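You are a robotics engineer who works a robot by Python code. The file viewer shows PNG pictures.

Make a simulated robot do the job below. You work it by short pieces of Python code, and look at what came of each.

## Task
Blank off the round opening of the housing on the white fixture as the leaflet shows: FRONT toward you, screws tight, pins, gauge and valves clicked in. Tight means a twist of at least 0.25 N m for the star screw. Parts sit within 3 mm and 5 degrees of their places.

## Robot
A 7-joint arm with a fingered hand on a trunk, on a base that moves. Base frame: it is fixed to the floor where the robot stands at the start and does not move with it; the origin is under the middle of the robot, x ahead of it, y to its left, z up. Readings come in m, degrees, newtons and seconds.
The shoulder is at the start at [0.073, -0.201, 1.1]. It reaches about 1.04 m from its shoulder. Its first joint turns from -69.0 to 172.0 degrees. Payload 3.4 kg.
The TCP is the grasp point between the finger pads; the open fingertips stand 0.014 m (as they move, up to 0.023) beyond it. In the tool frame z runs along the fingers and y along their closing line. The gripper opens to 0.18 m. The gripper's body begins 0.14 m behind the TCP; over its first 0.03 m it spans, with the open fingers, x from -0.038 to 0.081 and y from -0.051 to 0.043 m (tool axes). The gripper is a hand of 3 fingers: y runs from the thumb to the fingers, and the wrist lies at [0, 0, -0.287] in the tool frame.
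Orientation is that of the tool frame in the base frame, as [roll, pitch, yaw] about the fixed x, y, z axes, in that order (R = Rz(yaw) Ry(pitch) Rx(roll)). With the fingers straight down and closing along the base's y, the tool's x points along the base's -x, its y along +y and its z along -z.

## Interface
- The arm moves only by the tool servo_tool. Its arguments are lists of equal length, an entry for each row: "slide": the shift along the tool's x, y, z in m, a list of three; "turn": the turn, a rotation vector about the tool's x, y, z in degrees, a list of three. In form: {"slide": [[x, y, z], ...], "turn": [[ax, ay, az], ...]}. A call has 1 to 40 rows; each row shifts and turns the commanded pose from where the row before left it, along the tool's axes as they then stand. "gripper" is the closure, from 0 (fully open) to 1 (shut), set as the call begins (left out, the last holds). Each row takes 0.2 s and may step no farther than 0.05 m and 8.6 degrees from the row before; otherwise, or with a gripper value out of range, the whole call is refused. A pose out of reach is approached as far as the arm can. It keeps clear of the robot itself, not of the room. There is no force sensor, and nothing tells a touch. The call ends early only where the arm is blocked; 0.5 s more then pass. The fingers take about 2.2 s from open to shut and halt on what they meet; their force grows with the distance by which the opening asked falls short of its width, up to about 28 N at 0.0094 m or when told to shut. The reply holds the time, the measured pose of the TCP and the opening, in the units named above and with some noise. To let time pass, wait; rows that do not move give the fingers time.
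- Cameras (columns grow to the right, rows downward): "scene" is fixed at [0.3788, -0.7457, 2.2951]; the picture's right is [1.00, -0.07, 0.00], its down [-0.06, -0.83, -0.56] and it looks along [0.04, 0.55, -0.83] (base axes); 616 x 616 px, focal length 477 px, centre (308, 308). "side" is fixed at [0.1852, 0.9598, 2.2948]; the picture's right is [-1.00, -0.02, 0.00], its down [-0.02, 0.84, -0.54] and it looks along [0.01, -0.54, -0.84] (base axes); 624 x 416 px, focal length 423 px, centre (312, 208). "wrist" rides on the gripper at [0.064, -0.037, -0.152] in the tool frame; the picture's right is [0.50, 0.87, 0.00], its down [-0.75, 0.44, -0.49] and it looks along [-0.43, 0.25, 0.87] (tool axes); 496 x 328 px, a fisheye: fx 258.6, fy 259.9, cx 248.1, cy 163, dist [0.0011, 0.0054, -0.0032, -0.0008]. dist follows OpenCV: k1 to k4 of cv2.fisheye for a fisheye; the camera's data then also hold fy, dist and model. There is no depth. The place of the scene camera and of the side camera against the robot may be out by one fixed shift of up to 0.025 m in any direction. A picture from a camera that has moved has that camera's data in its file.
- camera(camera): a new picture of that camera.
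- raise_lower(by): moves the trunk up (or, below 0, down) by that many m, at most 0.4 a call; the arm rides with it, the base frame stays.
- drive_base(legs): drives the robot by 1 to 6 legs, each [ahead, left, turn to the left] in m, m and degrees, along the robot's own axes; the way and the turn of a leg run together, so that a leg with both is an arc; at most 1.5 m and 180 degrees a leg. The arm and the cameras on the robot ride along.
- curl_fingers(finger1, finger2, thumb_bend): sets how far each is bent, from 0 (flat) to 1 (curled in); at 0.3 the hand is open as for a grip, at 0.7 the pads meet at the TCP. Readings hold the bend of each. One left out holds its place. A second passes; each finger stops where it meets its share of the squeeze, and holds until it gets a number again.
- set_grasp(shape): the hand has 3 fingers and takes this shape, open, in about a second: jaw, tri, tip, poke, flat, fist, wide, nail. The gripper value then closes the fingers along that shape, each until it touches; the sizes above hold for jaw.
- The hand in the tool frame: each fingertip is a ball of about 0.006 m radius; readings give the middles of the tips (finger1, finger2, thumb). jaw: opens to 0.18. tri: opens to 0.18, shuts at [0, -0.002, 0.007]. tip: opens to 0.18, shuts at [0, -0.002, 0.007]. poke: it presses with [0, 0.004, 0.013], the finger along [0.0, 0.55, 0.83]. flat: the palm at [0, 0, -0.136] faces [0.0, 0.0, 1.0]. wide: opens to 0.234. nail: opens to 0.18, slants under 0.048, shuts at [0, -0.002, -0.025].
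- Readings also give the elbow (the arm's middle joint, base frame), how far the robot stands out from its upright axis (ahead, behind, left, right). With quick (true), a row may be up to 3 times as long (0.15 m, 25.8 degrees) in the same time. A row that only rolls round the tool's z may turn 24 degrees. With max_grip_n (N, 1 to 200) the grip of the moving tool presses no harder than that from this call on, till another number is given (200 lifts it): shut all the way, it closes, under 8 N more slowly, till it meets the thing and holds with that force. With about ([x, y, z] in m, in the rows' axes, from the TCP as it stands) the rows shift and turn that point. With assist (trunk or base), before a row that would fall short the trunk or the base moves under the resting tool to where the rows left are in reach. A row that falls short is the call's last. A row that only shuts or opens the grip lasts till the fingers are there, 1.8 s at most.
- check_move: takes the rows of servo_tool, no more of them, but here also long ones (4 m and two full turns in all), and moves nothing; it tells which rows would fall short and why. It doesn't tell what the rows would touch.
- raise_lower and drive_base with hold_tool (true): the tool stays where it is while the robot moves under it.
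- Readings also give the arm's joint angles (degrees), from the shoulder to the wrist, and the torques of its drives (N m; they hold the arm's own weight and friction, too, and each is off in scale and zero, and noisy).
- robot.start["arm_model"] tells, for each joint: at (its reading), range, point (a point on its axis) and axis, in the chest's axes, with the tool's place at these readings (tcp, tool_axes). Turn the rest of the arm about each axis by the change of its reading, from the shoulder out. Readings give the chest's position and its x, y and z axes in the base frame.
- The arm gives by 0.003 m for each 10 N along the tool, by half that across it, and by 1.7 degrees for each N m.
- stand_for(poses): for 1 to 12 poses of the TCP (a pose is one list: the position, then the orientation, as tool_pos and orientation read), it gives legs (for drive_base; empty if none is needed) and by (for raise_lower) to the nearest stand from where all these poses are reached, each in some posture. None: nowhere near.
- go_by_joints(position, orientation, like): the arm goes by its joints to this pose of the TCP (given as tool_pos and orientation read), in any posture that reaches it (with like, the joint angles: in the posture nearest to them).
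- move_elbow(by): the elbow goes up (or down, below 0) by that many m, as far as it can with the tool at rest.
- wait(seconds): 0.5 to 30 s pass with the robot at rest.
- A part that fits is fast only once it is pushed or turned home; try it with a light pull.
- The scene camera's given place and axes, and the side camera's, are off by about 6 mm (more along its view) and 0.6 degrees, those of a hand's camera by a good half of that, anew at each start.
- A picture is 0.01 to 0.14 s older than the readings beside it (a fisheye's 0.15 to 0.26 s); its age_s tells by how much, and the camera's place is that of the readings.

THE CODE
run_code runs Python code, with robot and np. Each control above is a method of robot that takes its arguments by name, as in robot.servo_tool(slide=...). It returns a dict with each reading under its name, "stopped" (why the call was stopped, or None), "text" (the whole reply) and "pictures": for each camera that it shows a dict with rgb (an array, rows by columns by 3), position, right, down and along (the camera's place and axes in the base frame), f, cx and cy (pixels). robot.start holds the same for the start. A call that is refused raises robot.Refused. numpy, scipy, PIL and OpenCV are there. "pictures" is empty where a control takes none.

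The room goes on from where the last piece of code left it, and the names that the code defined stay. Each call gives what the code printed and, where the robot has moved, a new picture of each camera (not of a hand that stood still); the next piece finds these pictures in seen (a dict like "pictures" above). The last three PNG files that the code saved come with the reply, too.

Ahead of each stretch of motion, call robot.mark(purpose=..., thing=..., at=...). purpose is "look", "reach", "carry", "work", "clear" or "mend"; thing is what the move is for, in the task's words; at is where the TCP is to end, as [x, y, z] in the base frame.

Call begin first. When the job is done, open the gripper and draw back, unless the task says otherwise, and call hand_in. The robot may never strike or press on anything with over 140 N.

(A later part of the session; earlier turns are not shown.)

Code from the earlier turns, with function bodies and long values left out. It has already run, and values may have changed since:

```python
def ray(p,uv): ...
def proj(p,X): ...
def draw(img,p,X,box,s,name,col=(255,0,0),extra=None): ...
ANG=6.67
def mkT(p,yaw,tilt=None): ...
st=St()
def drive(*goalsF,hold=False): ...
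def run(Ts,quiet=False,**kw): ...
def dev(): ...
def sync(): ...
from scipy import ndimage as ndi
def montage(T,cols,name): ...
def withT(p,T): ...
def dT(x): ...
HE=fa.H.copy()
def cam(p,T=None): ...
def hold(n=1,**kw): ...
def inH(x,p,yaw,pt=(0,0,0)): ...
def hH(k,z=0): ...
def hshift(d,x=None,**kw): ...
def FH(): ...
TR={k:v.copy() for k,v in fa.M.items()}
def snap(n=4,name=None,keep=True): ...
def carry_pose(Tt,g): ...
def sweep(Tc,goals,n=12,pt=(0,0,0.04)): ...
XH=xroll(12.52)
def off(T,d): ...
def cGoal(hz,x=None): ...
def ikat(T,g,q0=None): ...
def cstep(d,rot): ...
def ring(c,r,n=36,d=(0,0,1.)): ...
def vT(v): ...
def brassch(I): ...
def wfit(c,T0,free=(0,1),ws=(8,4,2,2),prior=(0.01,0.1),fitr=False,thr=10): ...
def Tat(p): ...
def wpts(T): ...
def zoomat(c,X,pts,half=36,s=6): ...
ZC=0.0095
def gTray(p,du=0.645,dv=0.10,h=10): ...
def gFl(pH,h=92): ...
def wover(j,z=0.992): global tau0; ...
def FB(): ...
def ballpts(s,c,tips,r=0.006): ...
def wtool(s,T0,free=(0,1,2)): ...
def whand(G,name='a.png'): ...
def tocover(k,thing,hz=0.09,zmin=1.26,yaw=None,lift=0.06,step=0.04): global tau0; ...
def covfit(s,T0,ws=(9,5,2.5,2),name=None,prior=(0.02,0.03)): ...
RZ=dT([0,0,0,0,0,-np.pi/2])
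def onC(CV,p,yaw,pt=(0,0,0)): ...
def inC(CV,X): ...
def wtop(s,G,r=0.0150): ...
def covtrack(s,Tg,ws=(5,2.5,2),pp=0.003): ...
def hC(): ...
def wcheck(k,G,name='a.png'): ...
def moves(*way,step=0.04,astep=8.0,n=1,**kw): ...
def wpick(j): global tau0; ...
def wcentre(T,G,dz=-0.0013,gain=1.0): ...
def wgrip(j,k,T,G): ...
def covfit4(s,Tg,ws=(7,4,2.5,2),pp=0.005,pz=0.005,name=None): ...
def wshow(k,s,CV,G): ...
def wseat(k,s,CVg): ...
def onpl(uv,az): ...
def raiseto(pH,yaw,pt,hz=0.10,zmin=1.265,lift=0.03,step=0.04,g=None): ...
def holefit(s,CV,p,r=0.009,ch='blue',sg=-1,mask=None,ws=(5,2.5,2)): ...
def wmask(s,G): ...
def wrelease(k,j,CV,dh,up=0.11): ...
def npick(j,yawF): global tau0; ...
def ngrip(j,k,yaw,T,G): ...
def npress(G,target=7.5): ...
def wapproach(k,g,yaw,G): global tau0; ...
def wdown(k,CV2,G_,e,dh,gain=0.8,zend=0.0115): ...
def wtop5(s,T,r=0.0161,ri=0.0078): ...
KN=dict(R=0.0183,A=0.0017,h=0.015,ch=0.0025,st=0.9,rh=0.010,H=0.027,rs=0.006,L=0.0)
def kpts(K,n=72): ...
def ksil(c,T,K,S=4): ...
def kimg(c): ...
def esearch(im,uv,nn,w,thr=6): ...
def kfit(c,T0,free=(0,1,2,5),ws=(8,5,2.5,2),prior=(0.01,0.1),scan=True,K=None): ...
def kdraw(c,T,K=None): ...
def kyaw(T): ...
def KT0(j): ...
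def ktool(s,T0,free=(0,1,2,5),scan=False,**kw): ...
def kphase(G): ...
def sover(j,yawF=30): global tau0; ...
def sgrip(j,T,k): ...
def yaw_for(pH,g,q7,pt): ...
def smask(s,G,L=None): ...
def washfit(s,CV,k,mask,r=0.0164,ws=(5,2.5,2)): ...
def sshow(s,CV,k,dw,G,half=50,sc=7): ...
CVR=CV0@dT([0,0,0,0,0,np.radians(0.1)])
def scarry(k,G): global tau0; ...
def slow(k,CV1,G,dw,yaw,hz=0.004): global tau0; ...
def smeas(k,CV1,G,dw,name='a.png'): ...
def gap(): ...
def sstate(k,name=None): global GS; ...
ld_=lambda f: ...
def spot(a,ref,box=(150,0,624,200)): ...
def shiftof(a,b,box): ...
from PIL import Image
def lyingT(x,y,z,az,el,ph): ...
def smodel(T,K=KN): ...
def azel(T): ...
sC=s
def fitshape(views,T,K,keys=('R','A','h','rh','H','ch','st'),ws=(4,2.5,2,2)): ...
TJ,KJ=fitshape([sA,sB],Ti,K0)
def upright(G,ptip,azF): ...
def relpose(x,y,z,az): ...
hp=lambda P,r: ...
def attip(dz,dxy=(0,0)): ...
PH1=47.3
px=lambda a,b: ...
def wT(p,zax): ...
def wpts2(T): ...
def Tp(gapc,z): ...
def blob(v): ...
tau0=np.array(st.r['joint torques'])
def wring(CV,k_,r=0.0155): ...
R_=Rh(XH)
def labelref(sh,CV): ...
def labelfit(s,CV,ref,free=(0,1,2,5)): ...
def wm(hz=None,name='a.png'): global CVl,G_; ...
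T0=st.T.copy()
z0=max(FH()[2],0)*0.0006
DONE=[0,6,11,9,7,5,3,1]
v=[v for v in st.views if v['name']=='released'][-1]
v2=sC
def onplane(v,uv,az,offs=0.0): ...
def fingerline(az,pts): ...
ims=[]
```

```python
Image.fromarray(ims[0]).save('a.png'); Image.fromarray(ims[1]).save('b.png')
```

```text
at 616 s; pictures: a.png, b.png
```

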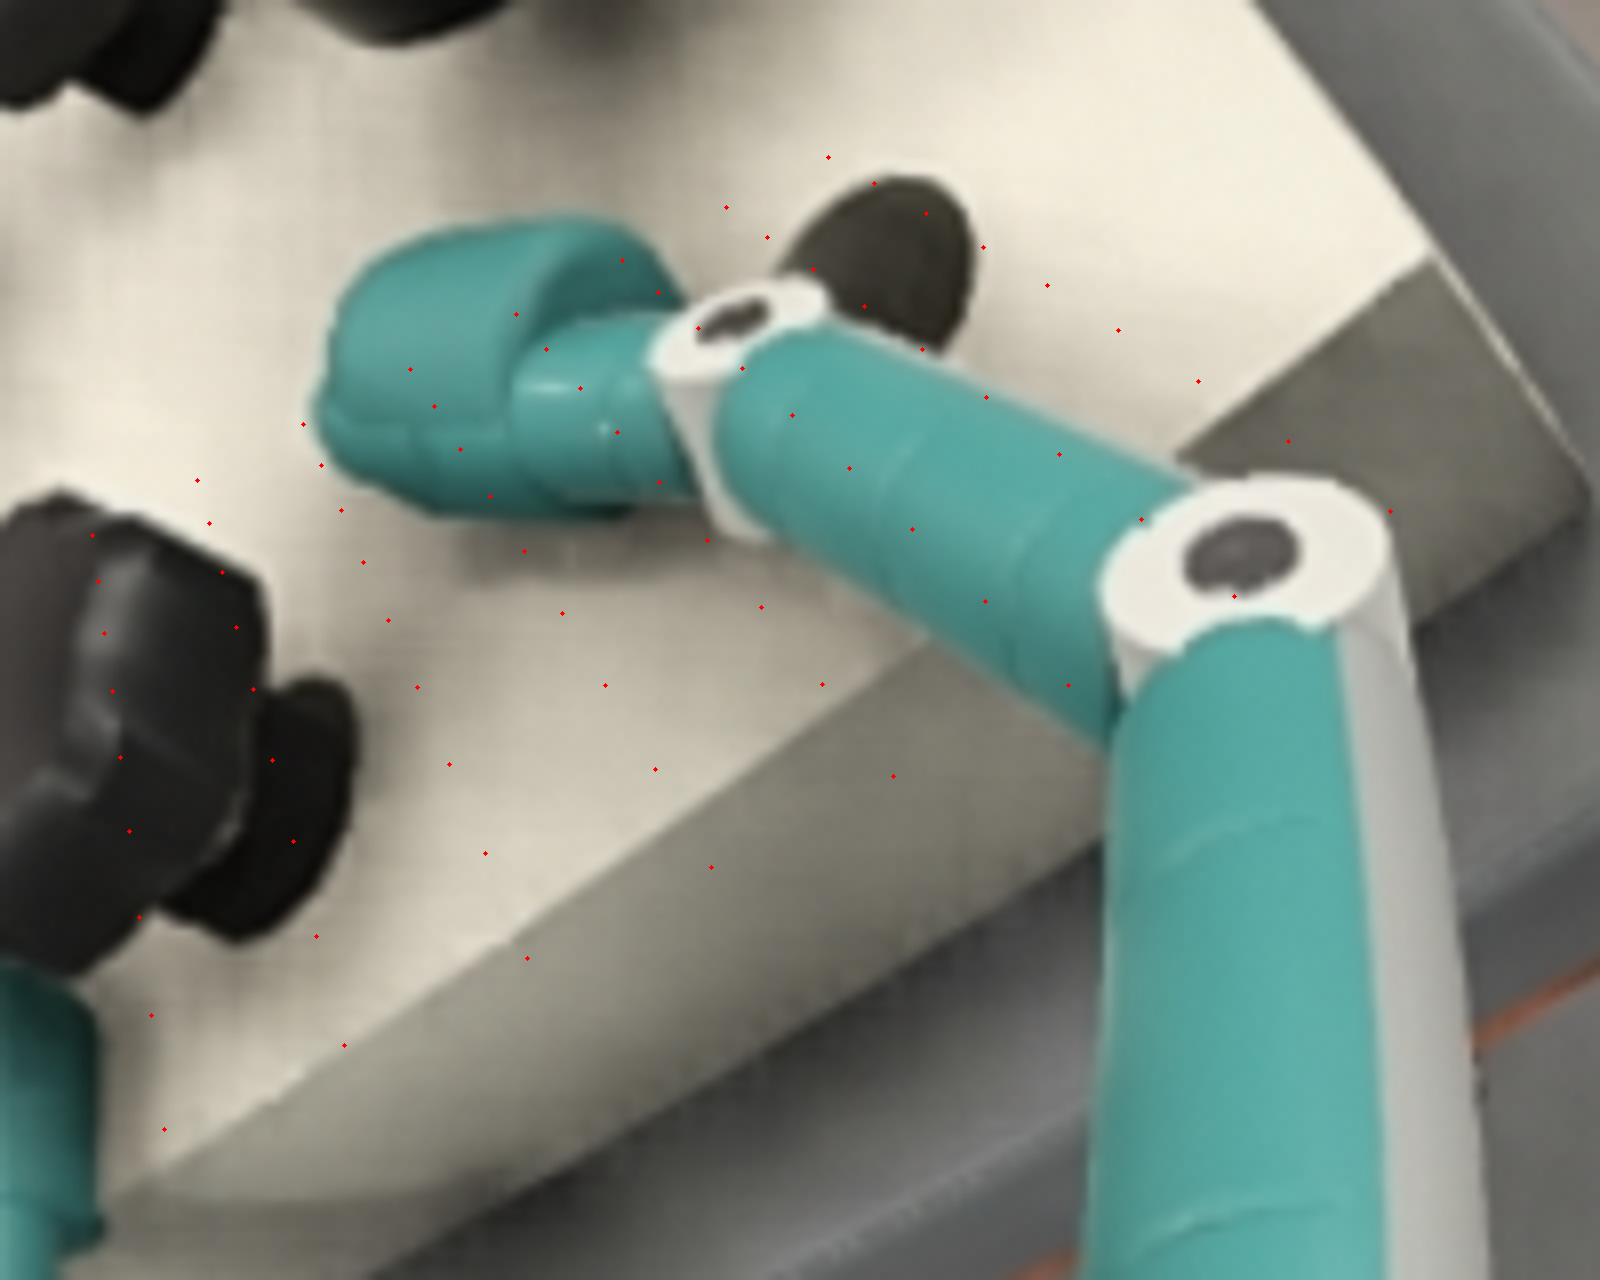

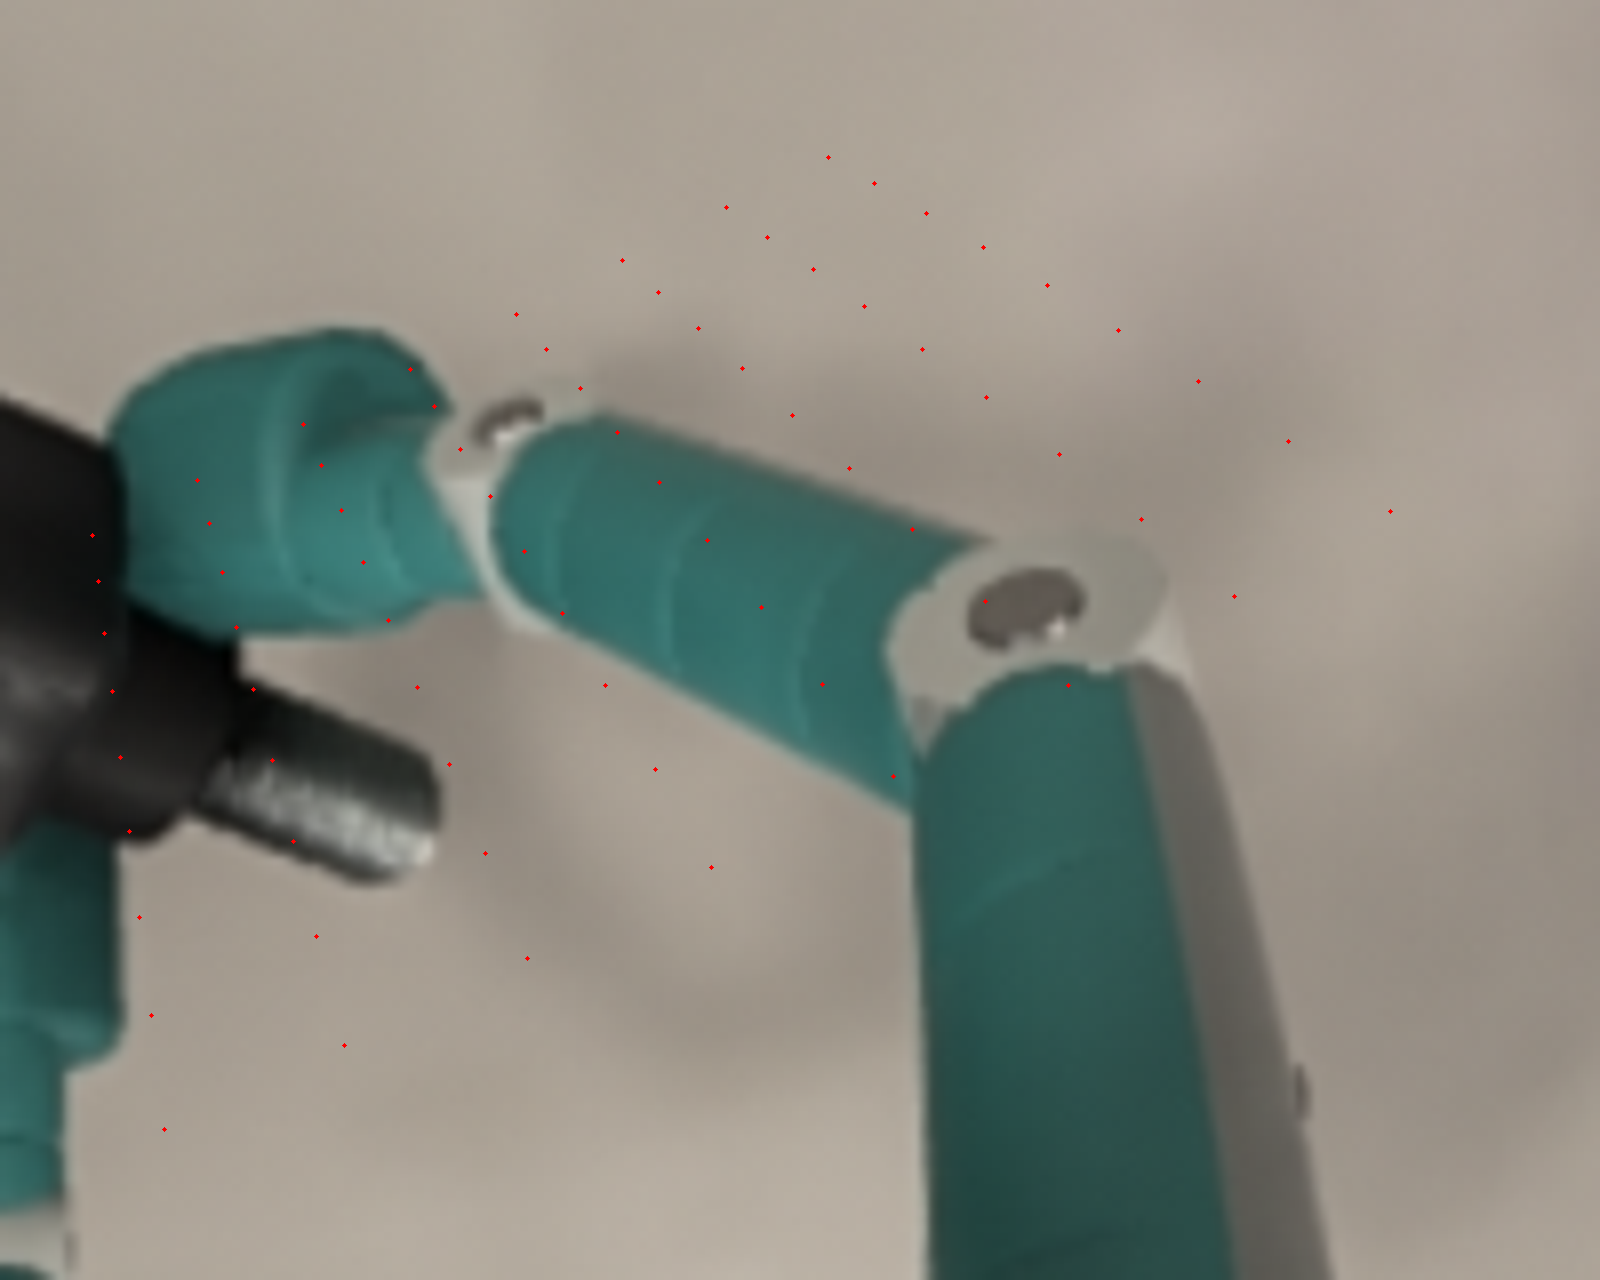

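```python
pp=lambda a,b:np.array([(a+.5)/8-.5+250,(b+.5)/8-.5+60])
for w,J1,J2 in ((v,(732,321),(1242,556)),(v2,(508,420),(1026,608))):
    for o in (-0.008,-0.0095):
        print(np.round(onplane(w,[pp(*J1),pp(*J2)],30,o)*1000,1).tolist(),o)
s=st.p
print('nail',np.round(onplane(s,[[360,104],[457,123]],30,-0.009)*1000,1).tolist(),s['rd']['fingertips'])
vv=[x for x in st.views if x['name']=='w high'][-1]; print('nail shut',np.round(onplane(vv,[[345,108],[441,125]],30,-0.009)*1000,1).tolist(),vv['rd']['fingertips'])
```

```text
[[58.5, -30.6], [67.1, -78.7]] -0.008
[[57.8, -34.1], [66.1, -80.8]] -0.0095
[[42.8, -28.4], [57.7, -74.4]] -0.008
[[42.6, -32.0], [57.1, -76.7]] -0.0095
nail [[62.7, -47.0], [81.6, -91.2]] [[0.0241, 0.0129, -0.025], [-0.0241, 0.0143, -0.0259], [0.0004, -0.0265, -0.0253]]
nail shut [[56.1, -43.6], [76.9, -87.9]] [[0.0168, 0.0098, -0.0252], [-0.0178, 0.0096, -0.0246], [0.0, -0.0197, -0.0261]]
at 616 s; pictures: none, as the robot has not moved
```

```python
KN_old=dict(KN)
def KT(j):
    p=TR['s%s'%j]; return Tat(np.r_[p[:2],0.964])@dT([0,0,0,0,0,np.radians(PH1 if j=='1b' else ANG+30)])
def kt(s,T0,free=(0,1,2,5),scan=False,**kw):
    T=kfit(cam(s),T0,free=free,scan=scan,K=KJ,**kw); return (None,None) if T is None else (T,np.linalg.inv(s['T'])@T)
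def kim(s,T,half=60,sc=6): return zoomat(cam(s),T[:3,3],kdraw(cam(s),T,KJ),half,sc)
def sover2(j,yawF=30):
    global tau0
    p=TR['s%s'%j]; yw=yawF+ANG; robot.mark(purpose='reach',thing='star screw',at=[round(p[0],3),round(p[1],3),0.948])
    if st.r['shape']!='jaw': st.r=robot.set_grasp(shape='jaw')
    drive(gTray(p)); sync(); x,y=p[0]+0.0008,p[1]-0.0004
    moves(mkT([x,y,1.05],yw),mkT([x,y,0.984],yw),gripper=0.69,max_grip_n=13,step=0.04,n=2); tau0=np.array(st.r['joint torques'])
    s=snap(3,'over s%s'%j); T,G=kt(s,KT(j)); print('knob vs map',np.round((T[:3,3]-KT(j)[:3,3])*1000,1),'in tool',np.round(G[:3,3]*1000,1),'phase',round(kphase(G),1),kfit.info,st.r['joint angles'])
    Image.fromarray(kim(s,T)).save('a.png'); return T,G
hshift([0,0,0.15],step=0.035,quiet=True); print(st.T[:3,3]); print(np.round(sweep(st.T,[gTray(TR['s2'])],6,pt=(0,0,0.014)),2))
T,G=sover2(2,30)
```

```text
[-0.0389  0.5284  1.263 ]
[[ 0.17 -0.23  1.25 -0.54  0.3  -0.34]
 [ 0.33 -0.3   1.25 -0.52  0.36 -0.35]
 [ 0.48 -0.4   1.25 -0.52  0.4  -0.34]
 [ 0.59 -0.53  1.25 -0.54  0.41 -0.32]
 [ 0.68 -0.68  1.25 -0.58  0.41 -0.28]
 [ 0.73 -0.85  1.25 -0.65  0.38 -0.23]]
base F [ 0.0793 -0.941 ] 13.03 None
knob vs map [-2.4 -1.1 -5.6] in tool [-2.9 -1.3 25.6] phase -0.4 {'n': 86, 'good': 55, 'med': 0.42} [69.8, 43.1, -73.4, 73.4, -104.9, 88.1, -78.7]
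at 625 s; pictures: scene, wrist, side, a.png
```

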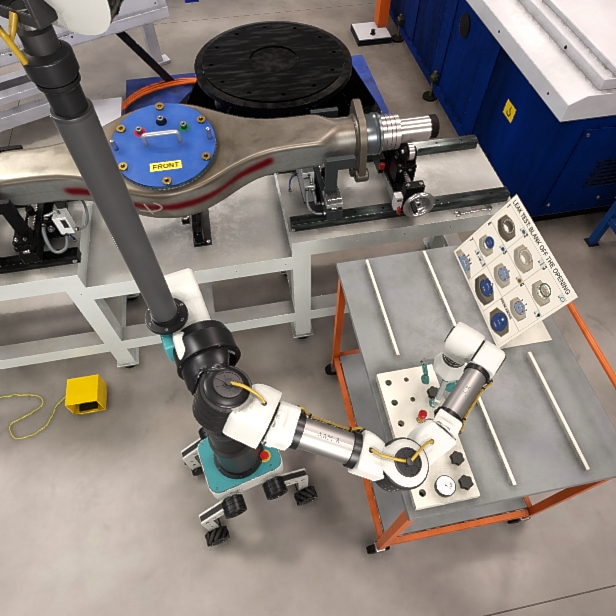

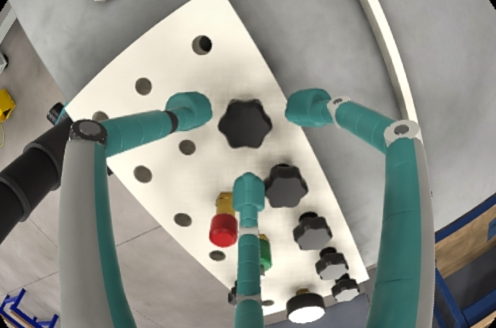

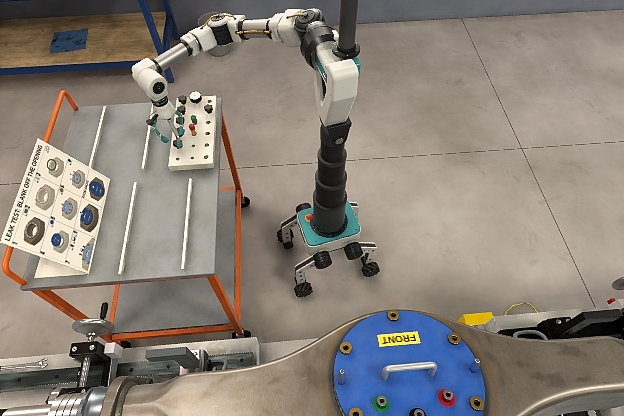

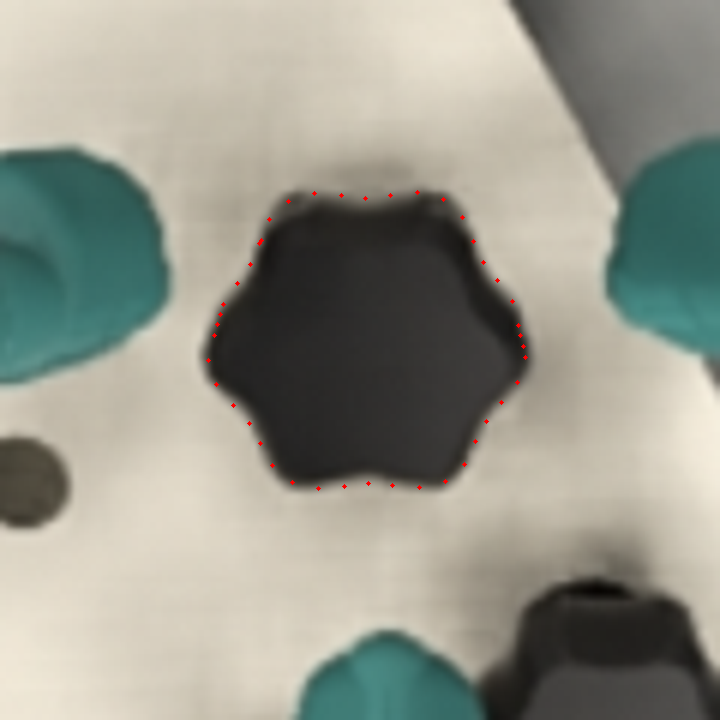

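```python
def KT(j):
    p=TR['s%s'%j]; return Tat(np.r_[p[:2],0.962])@dT([0,0,0,0,0,np.radians(PH1 if j=='1b' else ANG+30)])
def kt(s,T0,free=(0,1,2,5),scan=False,**kw):
    T=kfit(cam(s),T0,free=free,scan=scan,K=KN,**kw); return (None,None) if T is None else (T,np.linalg.inv(s['T'])@T)
def kim(s,T,half=60,sc=6): return zoomat(cam(s),T[:3,3],kdraw(cam(s),T,KN),half,sc)
s=st.p; T,G=kt(s,KT(2)); print('knob vs map',np.round((T[:3,3]-KT(2)[:3,3])*1000,1),'in tool',np.round(G[:3,3]*1000,1),'phase',round(kphase(G),1),kfit.info)
def sdown(j,T,z=0.9475):
    x,y=st.T[:2,3]+0.7*(T[:2,3]-st.T[:2,3]); T0=st.T.copy(); T0[:3,3]=[x,y,z]
    run([off(T0,[0,0,dz]) for dz in (0.028,0.016,0.006,0,0,0)],quiet=True)
    s=snap(3,'at s%s'%j); T,G=kt(s,T); print('at: in tool',np.round(G[:3,3]*1000,1),round(kphase(G),1),kfit.info,FB().round(1),dev()[:3],st.r['fingertips']); Image.fromarray(kim(s,T)).save('a.png'); return T,G
if kfit.info['med']<0.25: T,G=sdown(2,T)
```

```text
knob vs map [-1.5  0.8 -1. ] in tool [-1.1 -2.3 23. ] phase -0.1 {'n': 131, 'good': 122, 'med': 0.19}
at: in tool [ -0.8   0.8 -12.5] -0.3 {'n': 106, 'good': 88, 'med': 0.13} [ 0.  -0.2 -0.1] [1.81 0.82 1.4 ] [[0.0298, 0.0179, 0.0074], [-0.0291, 0.0176, 0.0064], [0.0002, -0.0335, 0.0067]]
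at 626 s; pictures: scene, wrist, side, a.png
```

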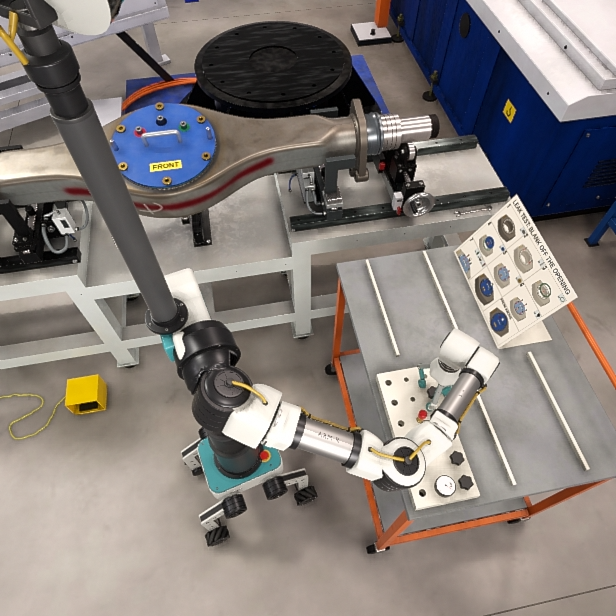

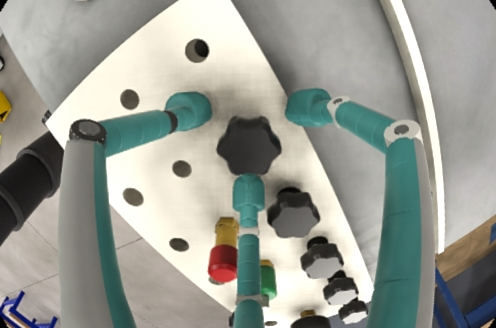

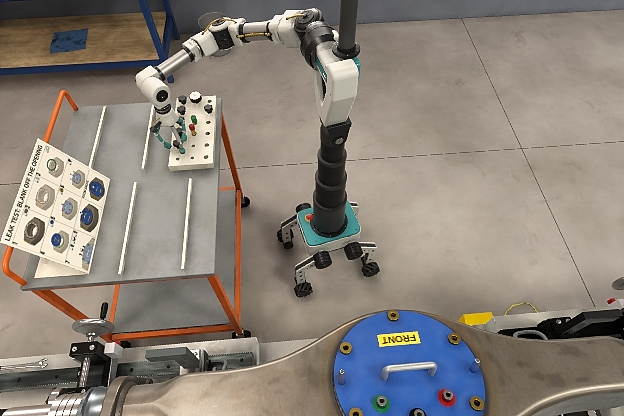

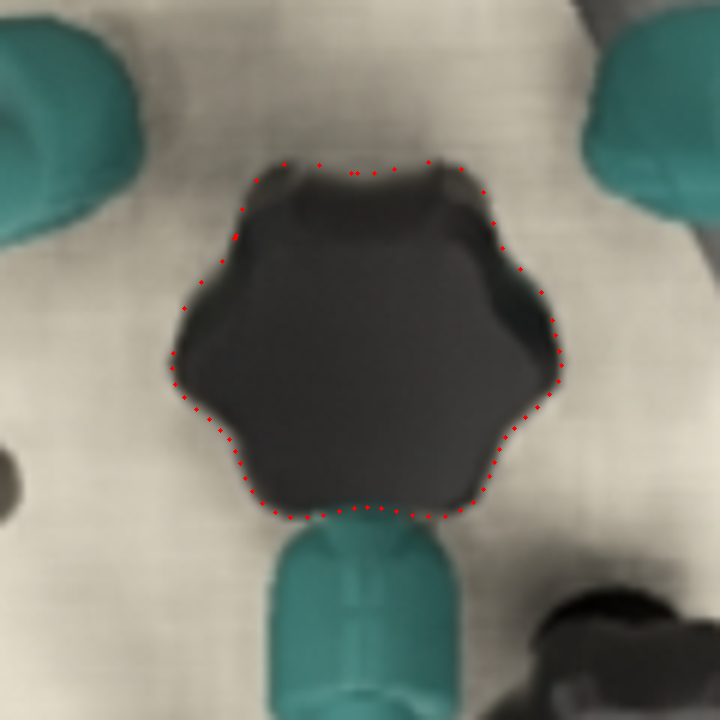

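```python
def rho(): tp=np.array(st.r['fingertips']); return np.round(np.hypot(tp[:,0],tp[:,1])*1000,1)
def sclose(j,T,G,k,zt=-0.014):
    d=st.T[:3,:3]@np.r_[(G[:2,3]-[0,0.0003])*0.7,np.clip(G[2,3]-zt,0,0.003)]
    run([off(st.T,d)]*2,gripper=0.72,quiet=True); print('down',FB().round(1))
    hold(2,gripper=1.0,max_grip_n=13,quiet=True); print('shut',st.r['grip_width'],rho(),FB().round(1))
    s=snap(3,'grip s%s'%j); T,G=kt(s,T); print('gripped: in tool',np.round(G[:3,3]*1000,1),round(kphase(G),1),kfit.info); im1=kim(s,T)
    if rho().max()>25 or rho().min()<13: Image.fromarray(im1).save('a.png'); print('uneven'); return None
    robot.mark(purpose='carry',thing='star screw',at=inH(XH,hH(k,ZC+0.031),0)[:3,3].round(3).tolist())
    run([off(st.T,[0,0,z]) for z in (0.005,0.014,0.026,0.04,0.058,0.075,0.085,0.085,0.085)],quiet=True); print('lifted',st.r['grip_width'],rho(),FB().round(1))
    s=snap(4,'s lifted'); T,G=kt(s,s['T']@G); print('lifted: in tool',np.round(G[:3,3]*1000,1),round(kphase(G),1),kfit.info)
    T6,G6=kt(s,T,free=(0,1,2,3,4,5)); print('free tilt',np.round(G6[:3,3]*1000,1),np.round(np.degrees(G6[:2,2]),1),kfit.info)
    montage([im1,kim(s,T)],2,'a.png'); return G
GS=sclose(2,T,G,3)
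```

```text
down [ 0.4  0.6 -0.9]
shut 0.0254 [17.7 14.3 16.1] [ 0.3  0.4 -1.8]
gripped: in tool [ -0.8   2.8 -16. ] 0.1 {'n': 74, 'good': 43, 'med': 0.36}
lifted 0.0258 [17.7 14.3 16.1] [ 0.4  0.3 -3. ]
lifted: in tool [  0.6   1.7 -17.9] -1.4 {'n': 59, 'good': 46, 'med': 0.24}
free tilt [  1.2   1.9 -19.7] [-6.4  8.9] {'n': 63, 'good': 49, 'med': 0.22}
at 631 s; pictures: scene, wrist, side, a.png
```

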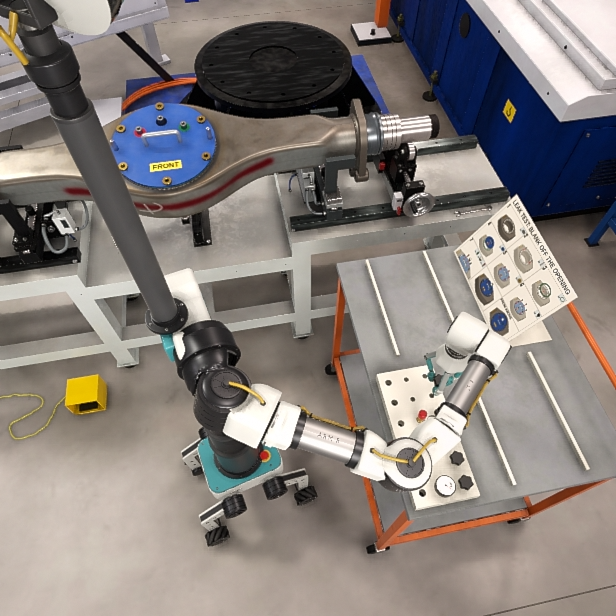

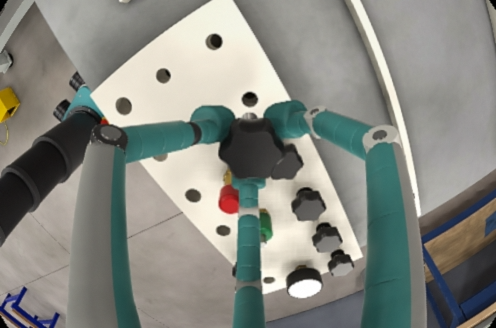

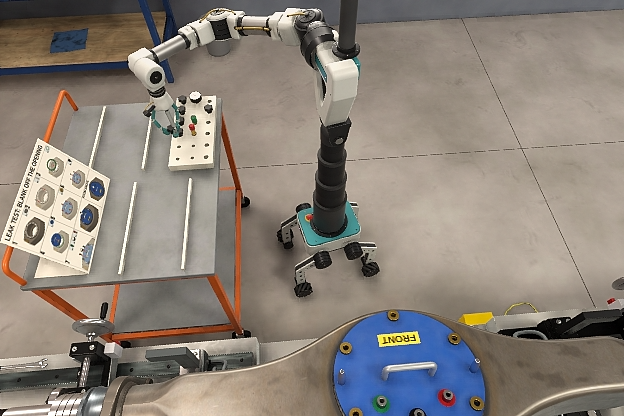

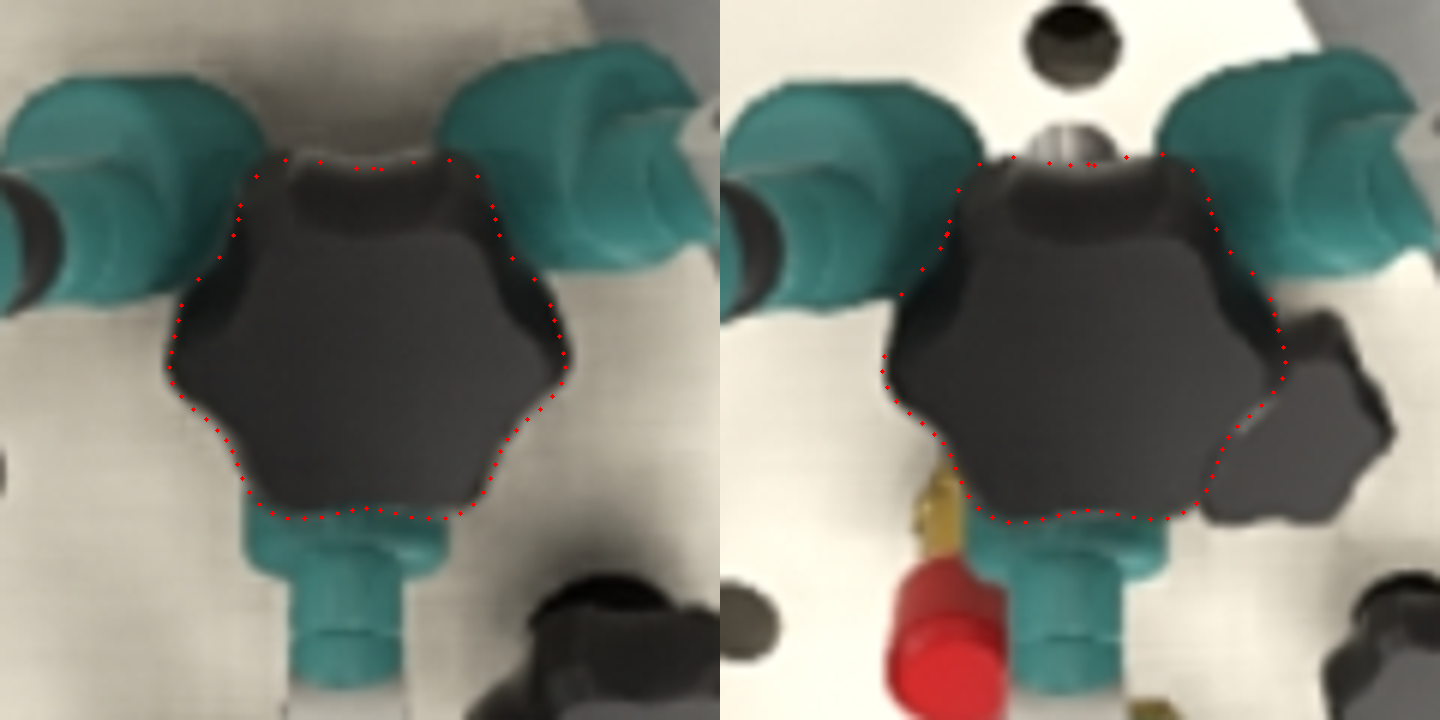

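```python
def hubc():
    tp=np.array(st.r['fingertips']); r=np.hypot(tp[:,0],tp[:,1]); a=np.radians([30,150,270]); return 2/3*np.array([r@np.cos(a),r@np.sin(a)])
def tipfit(s,z,x0=(0,0),r=0.0058):
    "middle of the shank's end in the tool frame, at tool z"
    q=withT(s,HE); I=s['rgb'].astype(np.float32); Gm=np.sqrt(sum(ndi.gaussian_gradient_magnitude(I[...,i],0.7)**2 for i in range(3)))
    a=np.radians(np.linspace(-30-62,-30+62,21)); best=None
    gx=[ndi.gaussian_filter(I[...,i],0.7,order=(0,1)) for i in range(3)]; gy=[ndi.gaussian_filter(I[...,i],0.7,order=(1,0)) for i in range(3)]
    def sc(x):
        P=np.c_[x[0]+r*np.cos(a),x[1]+r*np.sin(a),0*a+z]; uv=proj(q,P); n=proj(q,P+np.c_[np.cos(a),np.sin(a),0*a]*1e-4)-uv; n/=np.linalg.norm(n,axis=1,keepdims=True)
        g=np.array([ndi.map_coordinates(gx[i],[uv[:,1],uv[:,0]],order=1)*n[:,0]+ndi.map_coordinates(gy[i],[uv[:,1],uv[:,0]],order=1)*n[:,1] for i in range(3)]); return np.sqrt(np.linalg.norm(g,axis=0)).mean()
    X=[(x0[0]+dx,x0[1]+dy) for dx in np.arange(-.004,.0041,.0004) for dy in np.arange(-.004,.0041,.0004)]; S=[sc(x) for x in X]; b=X[int(np.argmax(S))]
    X=[(b[0]+dx,b[1]+dy) for dx in np.arange(-.0004,.00041,.0001) for dy in np.arange(-.0004,.00041,.0001)]; S=[sc(x) for x in X]; b=X[int(np.argmax(S))]
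    tipfit.pts=np.c_[b[0]+r*np.cos(a),b[1]+r*np.sin(a),0*a+z]; tipfit.sc=round(max(S),1); return np.r_[b,z]
s=st.p; print('hub',hubc()*1000)
for zs in (-0.0145,-0.017):
    T0=s['T']@GS; G0=GS.copy(); G0[2,3]=zs; T,G=kt(s,s['T']@G0,free=(0,1,5)); tip=tipfit(s,zs+0.054,hubc()); print(zs,'knob',np.round(G[:3,3]*1000,1),kfit.info,'tip',np.round(tip*1000,1),tipfit.sc)
q=withT(s,HE); montage([zoomat(q,tip,tipfit.pts,22,16),zoomat(q,tip,None,22,16)],2,'a.png')
```

```text
hub [ 1.9212 -0.0658]
-0.0145 knob [ -1.3   2.4 -14.5] {'n': 63, 'good': 33, 'med': 0.4} tip [ 0.4  0.9 39.5] 8.6
-0.017 knob [  0.1   1.8 -17. ] {'n': 59, 'good': 44, 'med': 0.28} tip [ 1.   0.5 37. ] 8.7
at 631 s; pictures: a.png
```

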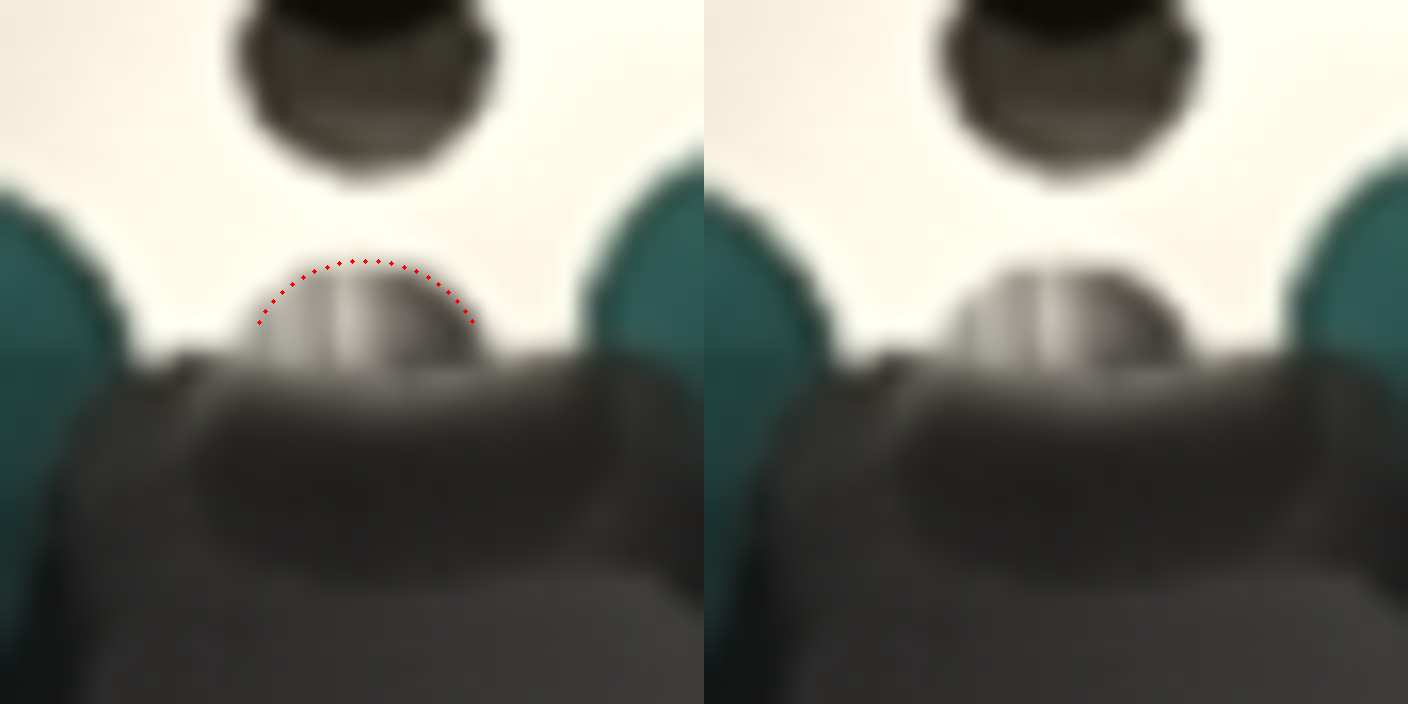

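```python
GS=GS.copy(); GS[:3,3]=[0.0003,0.0018,-0.017]; TIP=np.array([0.0009,0.0006,0.038])
k=3; g=gFl(hH(k,ZC)); yaw=yaw_for(hH(k,ZC),g,-158,TIP); print(g,yaw)
Tt=inH(XH,hH(k,ZC)+[0,0,0.075],yaw,TIP); print((Tt@np.r_[TIP,1])[:3]); ikat(inH(XH,hH(k,ZC),yaw,TIP),g,[95,30,-88,66,-94,88,-158])
print(np.round(sweep(carry_pose(Tt,g),[g],8,pt=TIP),2))
```

```text
(np.float64(-0.11602761123779978), -0.6, 92) 186.41144721157343
[-0.0762  0.867   1.2833]
(np.float64(-0.11602761123779978), -0.6, 92) [ 101.   24.  -86.   51.  -93.   91. -158.] 0.0 elbow [ 0.2  -0.21  1.46] wrist [0.   0.08 1.53]
[[ 0.81 -0.74  1.28 -0.55  0.43 -0.26]
 [ 0.77 -0.56  1.28 -0.48  0.44 -0.29]
 [ 0.7  -0.4   1.28 -0.42  0.43 -0.31]
 [ 0.6  -0.25  1.28 -0.37  0.41 -0.32]
 [ 0.48 -0.11  1.28 -0.34  0.36 -0.34]
 [ 0.33 -0.01  1.28 -0.32  0.3  -0.35]
 [ 0.18  0.08  1.28 -0.33  0.22 -0.36]
 [ 0.    0.13  1.28 -0.33  0.15 -0.38]]
at 631 s; pictures: none, as the robot has not moved
```

```python
def sshow2(s,CV,k,dw,tip,half=45,sc=9,dots=True):
    c=cam(s); Tw=CV@RZ@Tat(hH(k,0.008)+dw); Tt=s['T']@Tat(tip)
    P=np.vstack([ring([0,0,0],0.016,36)@Tw[:3,:3].T+Tw[:3,3],ring([0,0,0],0.0073,18)@Tw[:3,:3].T+Tw[:3,3],ring([0,0,0],0.0058,14)@Tt[:3,:3].T+Tt[:3,3]])
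    return zoomat(c,Tt[:3,3],P if dots else None,half,sc)
def smeas2(k,CV,name='a.png',pp=0.004,fit_tip=True):
    global GS,TIP
    s=snap(3,'s meas'); covfit4.skip=DONE; CV=covfit4(s,CV,pp=pp,pz=0.0003); T,G=kt(s,s['T']@GS)
    tp=tipfit(s,TIP[2],TIP[:2]); d2=washfit(s,CV,k,smask(s,GS)); e=inC(CV,(s['T']@np.r_[TIP,1])[:3])-hH(k,0.008)
    print('  knob',None if G is None else np.round(G[:3,3]*1000,1),'tip',np.round(tp*1000,1),tipfit.sc,'rho',rho(),'| washer vs model',None if d2 is None else np.round(d2*1000,1),washfit.info,'| tip-bore by rim',np.round(e*1000,1),'by washer',None if d2 is None else np.round((e-d2)*1000,1))
    if d2 is None: d2=np.zeros(3)
    montage([sshow2(s,CV,k,d2,TIP),sshow2(s,CV,k,d2,TIP,dots=False)],2,name); return CV,d2,e-d2,tp
def scarry2(k):
    global tau0
    g=gFl(hH(k,ZC)); yaw=yaw_for(hH(k,ZC),g,-158,TIP); print('yaw',round(yaw,1))
    raiseto(hH(k,ZC),yaw,TIP,hz=0.075,lift=0.02,g=g); print(rho(),st.r['joint angles']); sw=sweep(st.T,[g],8,pt=TIP)
    if sw[:,3].max()>-0.28 or sw[:,4].max()>0.51: print(sw); return None
    drive(g); sync(); moves(onC(CVR,hH(k,0.008+0.04),yaw,TIP),step=0.025,n=3); tau0=np.array(st.r['joint torques']); print(st.r['joint angles'])
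    return (yaw,)+smeas2(k,CVR)
yaw,CV1,dw,e,tp=scarry2(3)
```

```text
yaw 186.4
[16.5 14.3 15.3] [101.5, 22.4, -72.3, 49.9, -102.6, 102.6, -158.8]
base F [-0.1111 -0.6064] 92.03 None
[99.3, 22.9, -72.9, 50.4, -103.1, 100.2, -158.7]
  cover [-2.2  0.9  1.8] turn 0.1 n [74] med 0.06
  knob [ -1.7   3.4 -14.8] tip [-0.7 -0.7 38. ] 5.7 rho [16.6 14.3 14.3] | washer vs model [-0.4 -1.8  0. ] {'n': 54, 'r': 16.24, 'med': 0.11} | tip-bore by rim [ 0.8  2.2 38.2] by washer [ 1.1  4.  38.2]
at 640 s; pictures: scene, wrist, side, a.png
```

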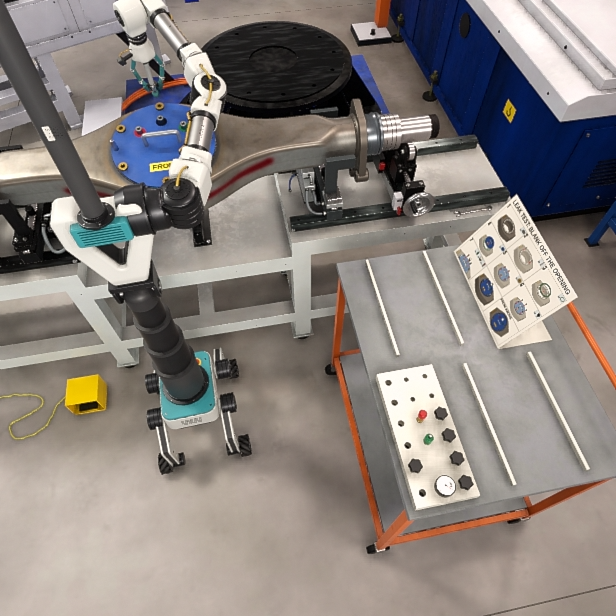

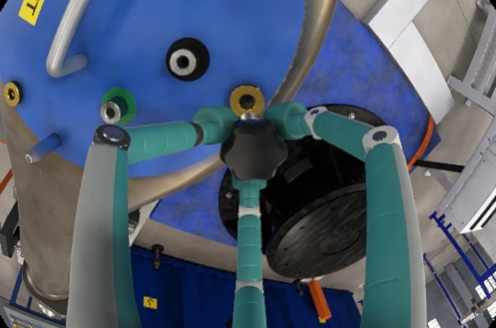

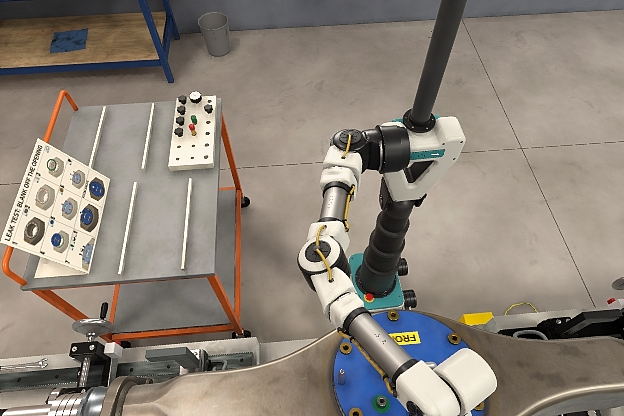

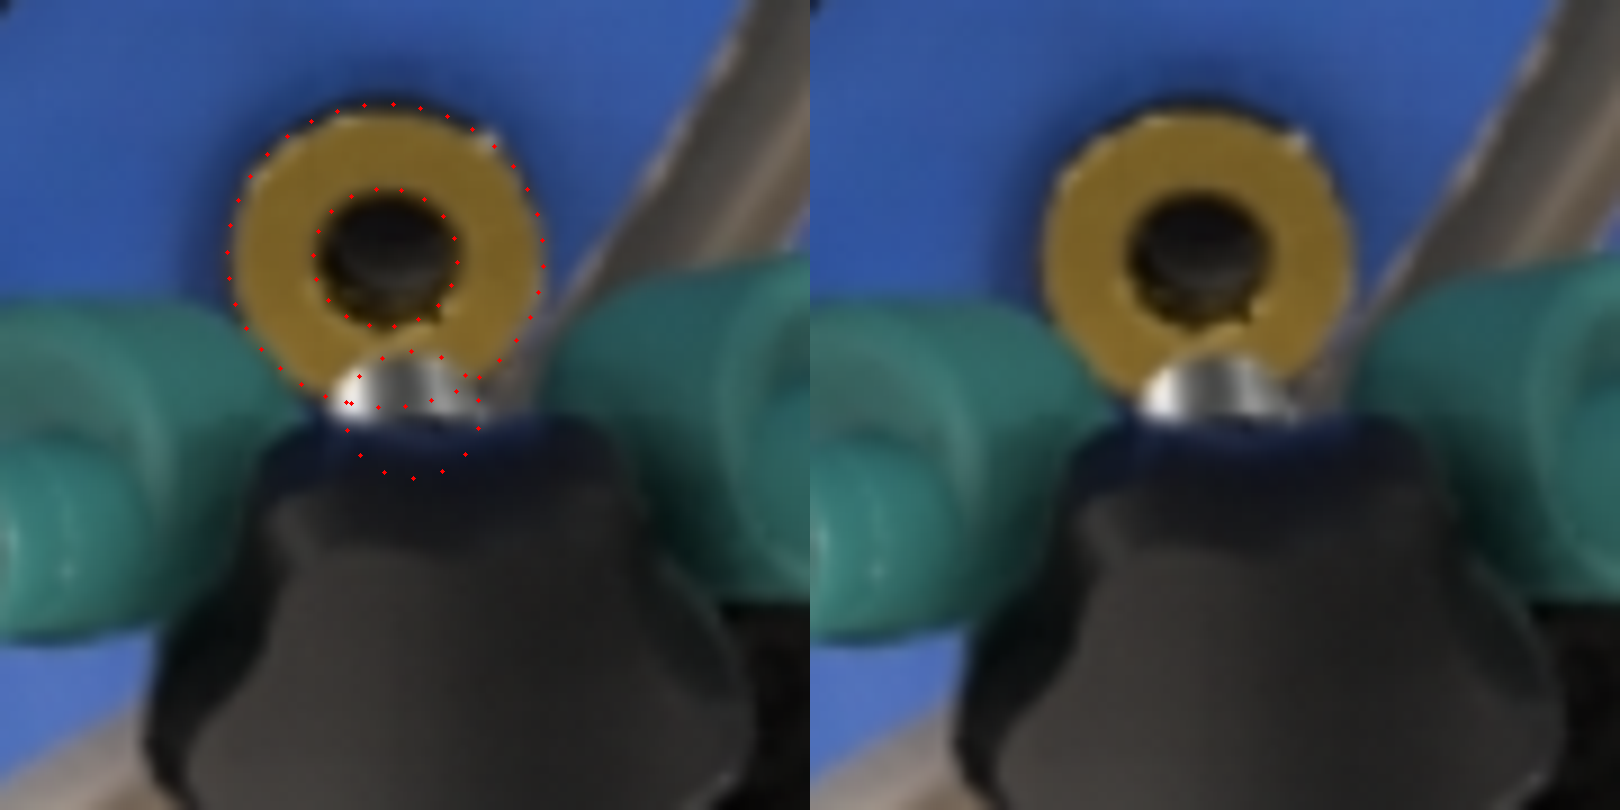

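```python
TIP=np.array([0.0003,0.0007,0.038]); GS[:3,3]=[-0.0005,0.0025,-0.0165]
CVm=CV1.copy(); CVm[:3,3]=0.85*CV1[:3,3]+0.15*CVR[:3,3]
moves(onC(CVm,hH(k,0.008+0.02)+dw*0.85,yaw,TIP),onC(CVm,hH(k,0.008+0.004)+dw*0.85,yaw,TIP),step=0.014,n=3); print('F',FH().round(1),dev()); tau0=np.array(st.r['joint torques'])
CV2,dw,e,tp=smeas2(k,CV1,pp=0.003)
```

```text
F [-0.  -0.5 -0.9] [ 0.55  1.14 -0.59 -0.06  0.07  0.37]
  cover [-1.3  1.3  0.5] turn 0.1 n [65] med 0.03
  knob [ -2.8   4.1 -13.1] tip [ 0.6 -0.2 38. ] 8.1 rho [16.6 14.3 14.3] | washer vs model [-0.3 -1.7  0. ] {'n': 28, 'r': 16.42, 'med': 0.05} | tip-bore by rim [ 0.2 -2.2  5. ] by washer [ 0.5 -0.5  5. ]
at 641 s; pictures: scene, wrist, side, a.png
```

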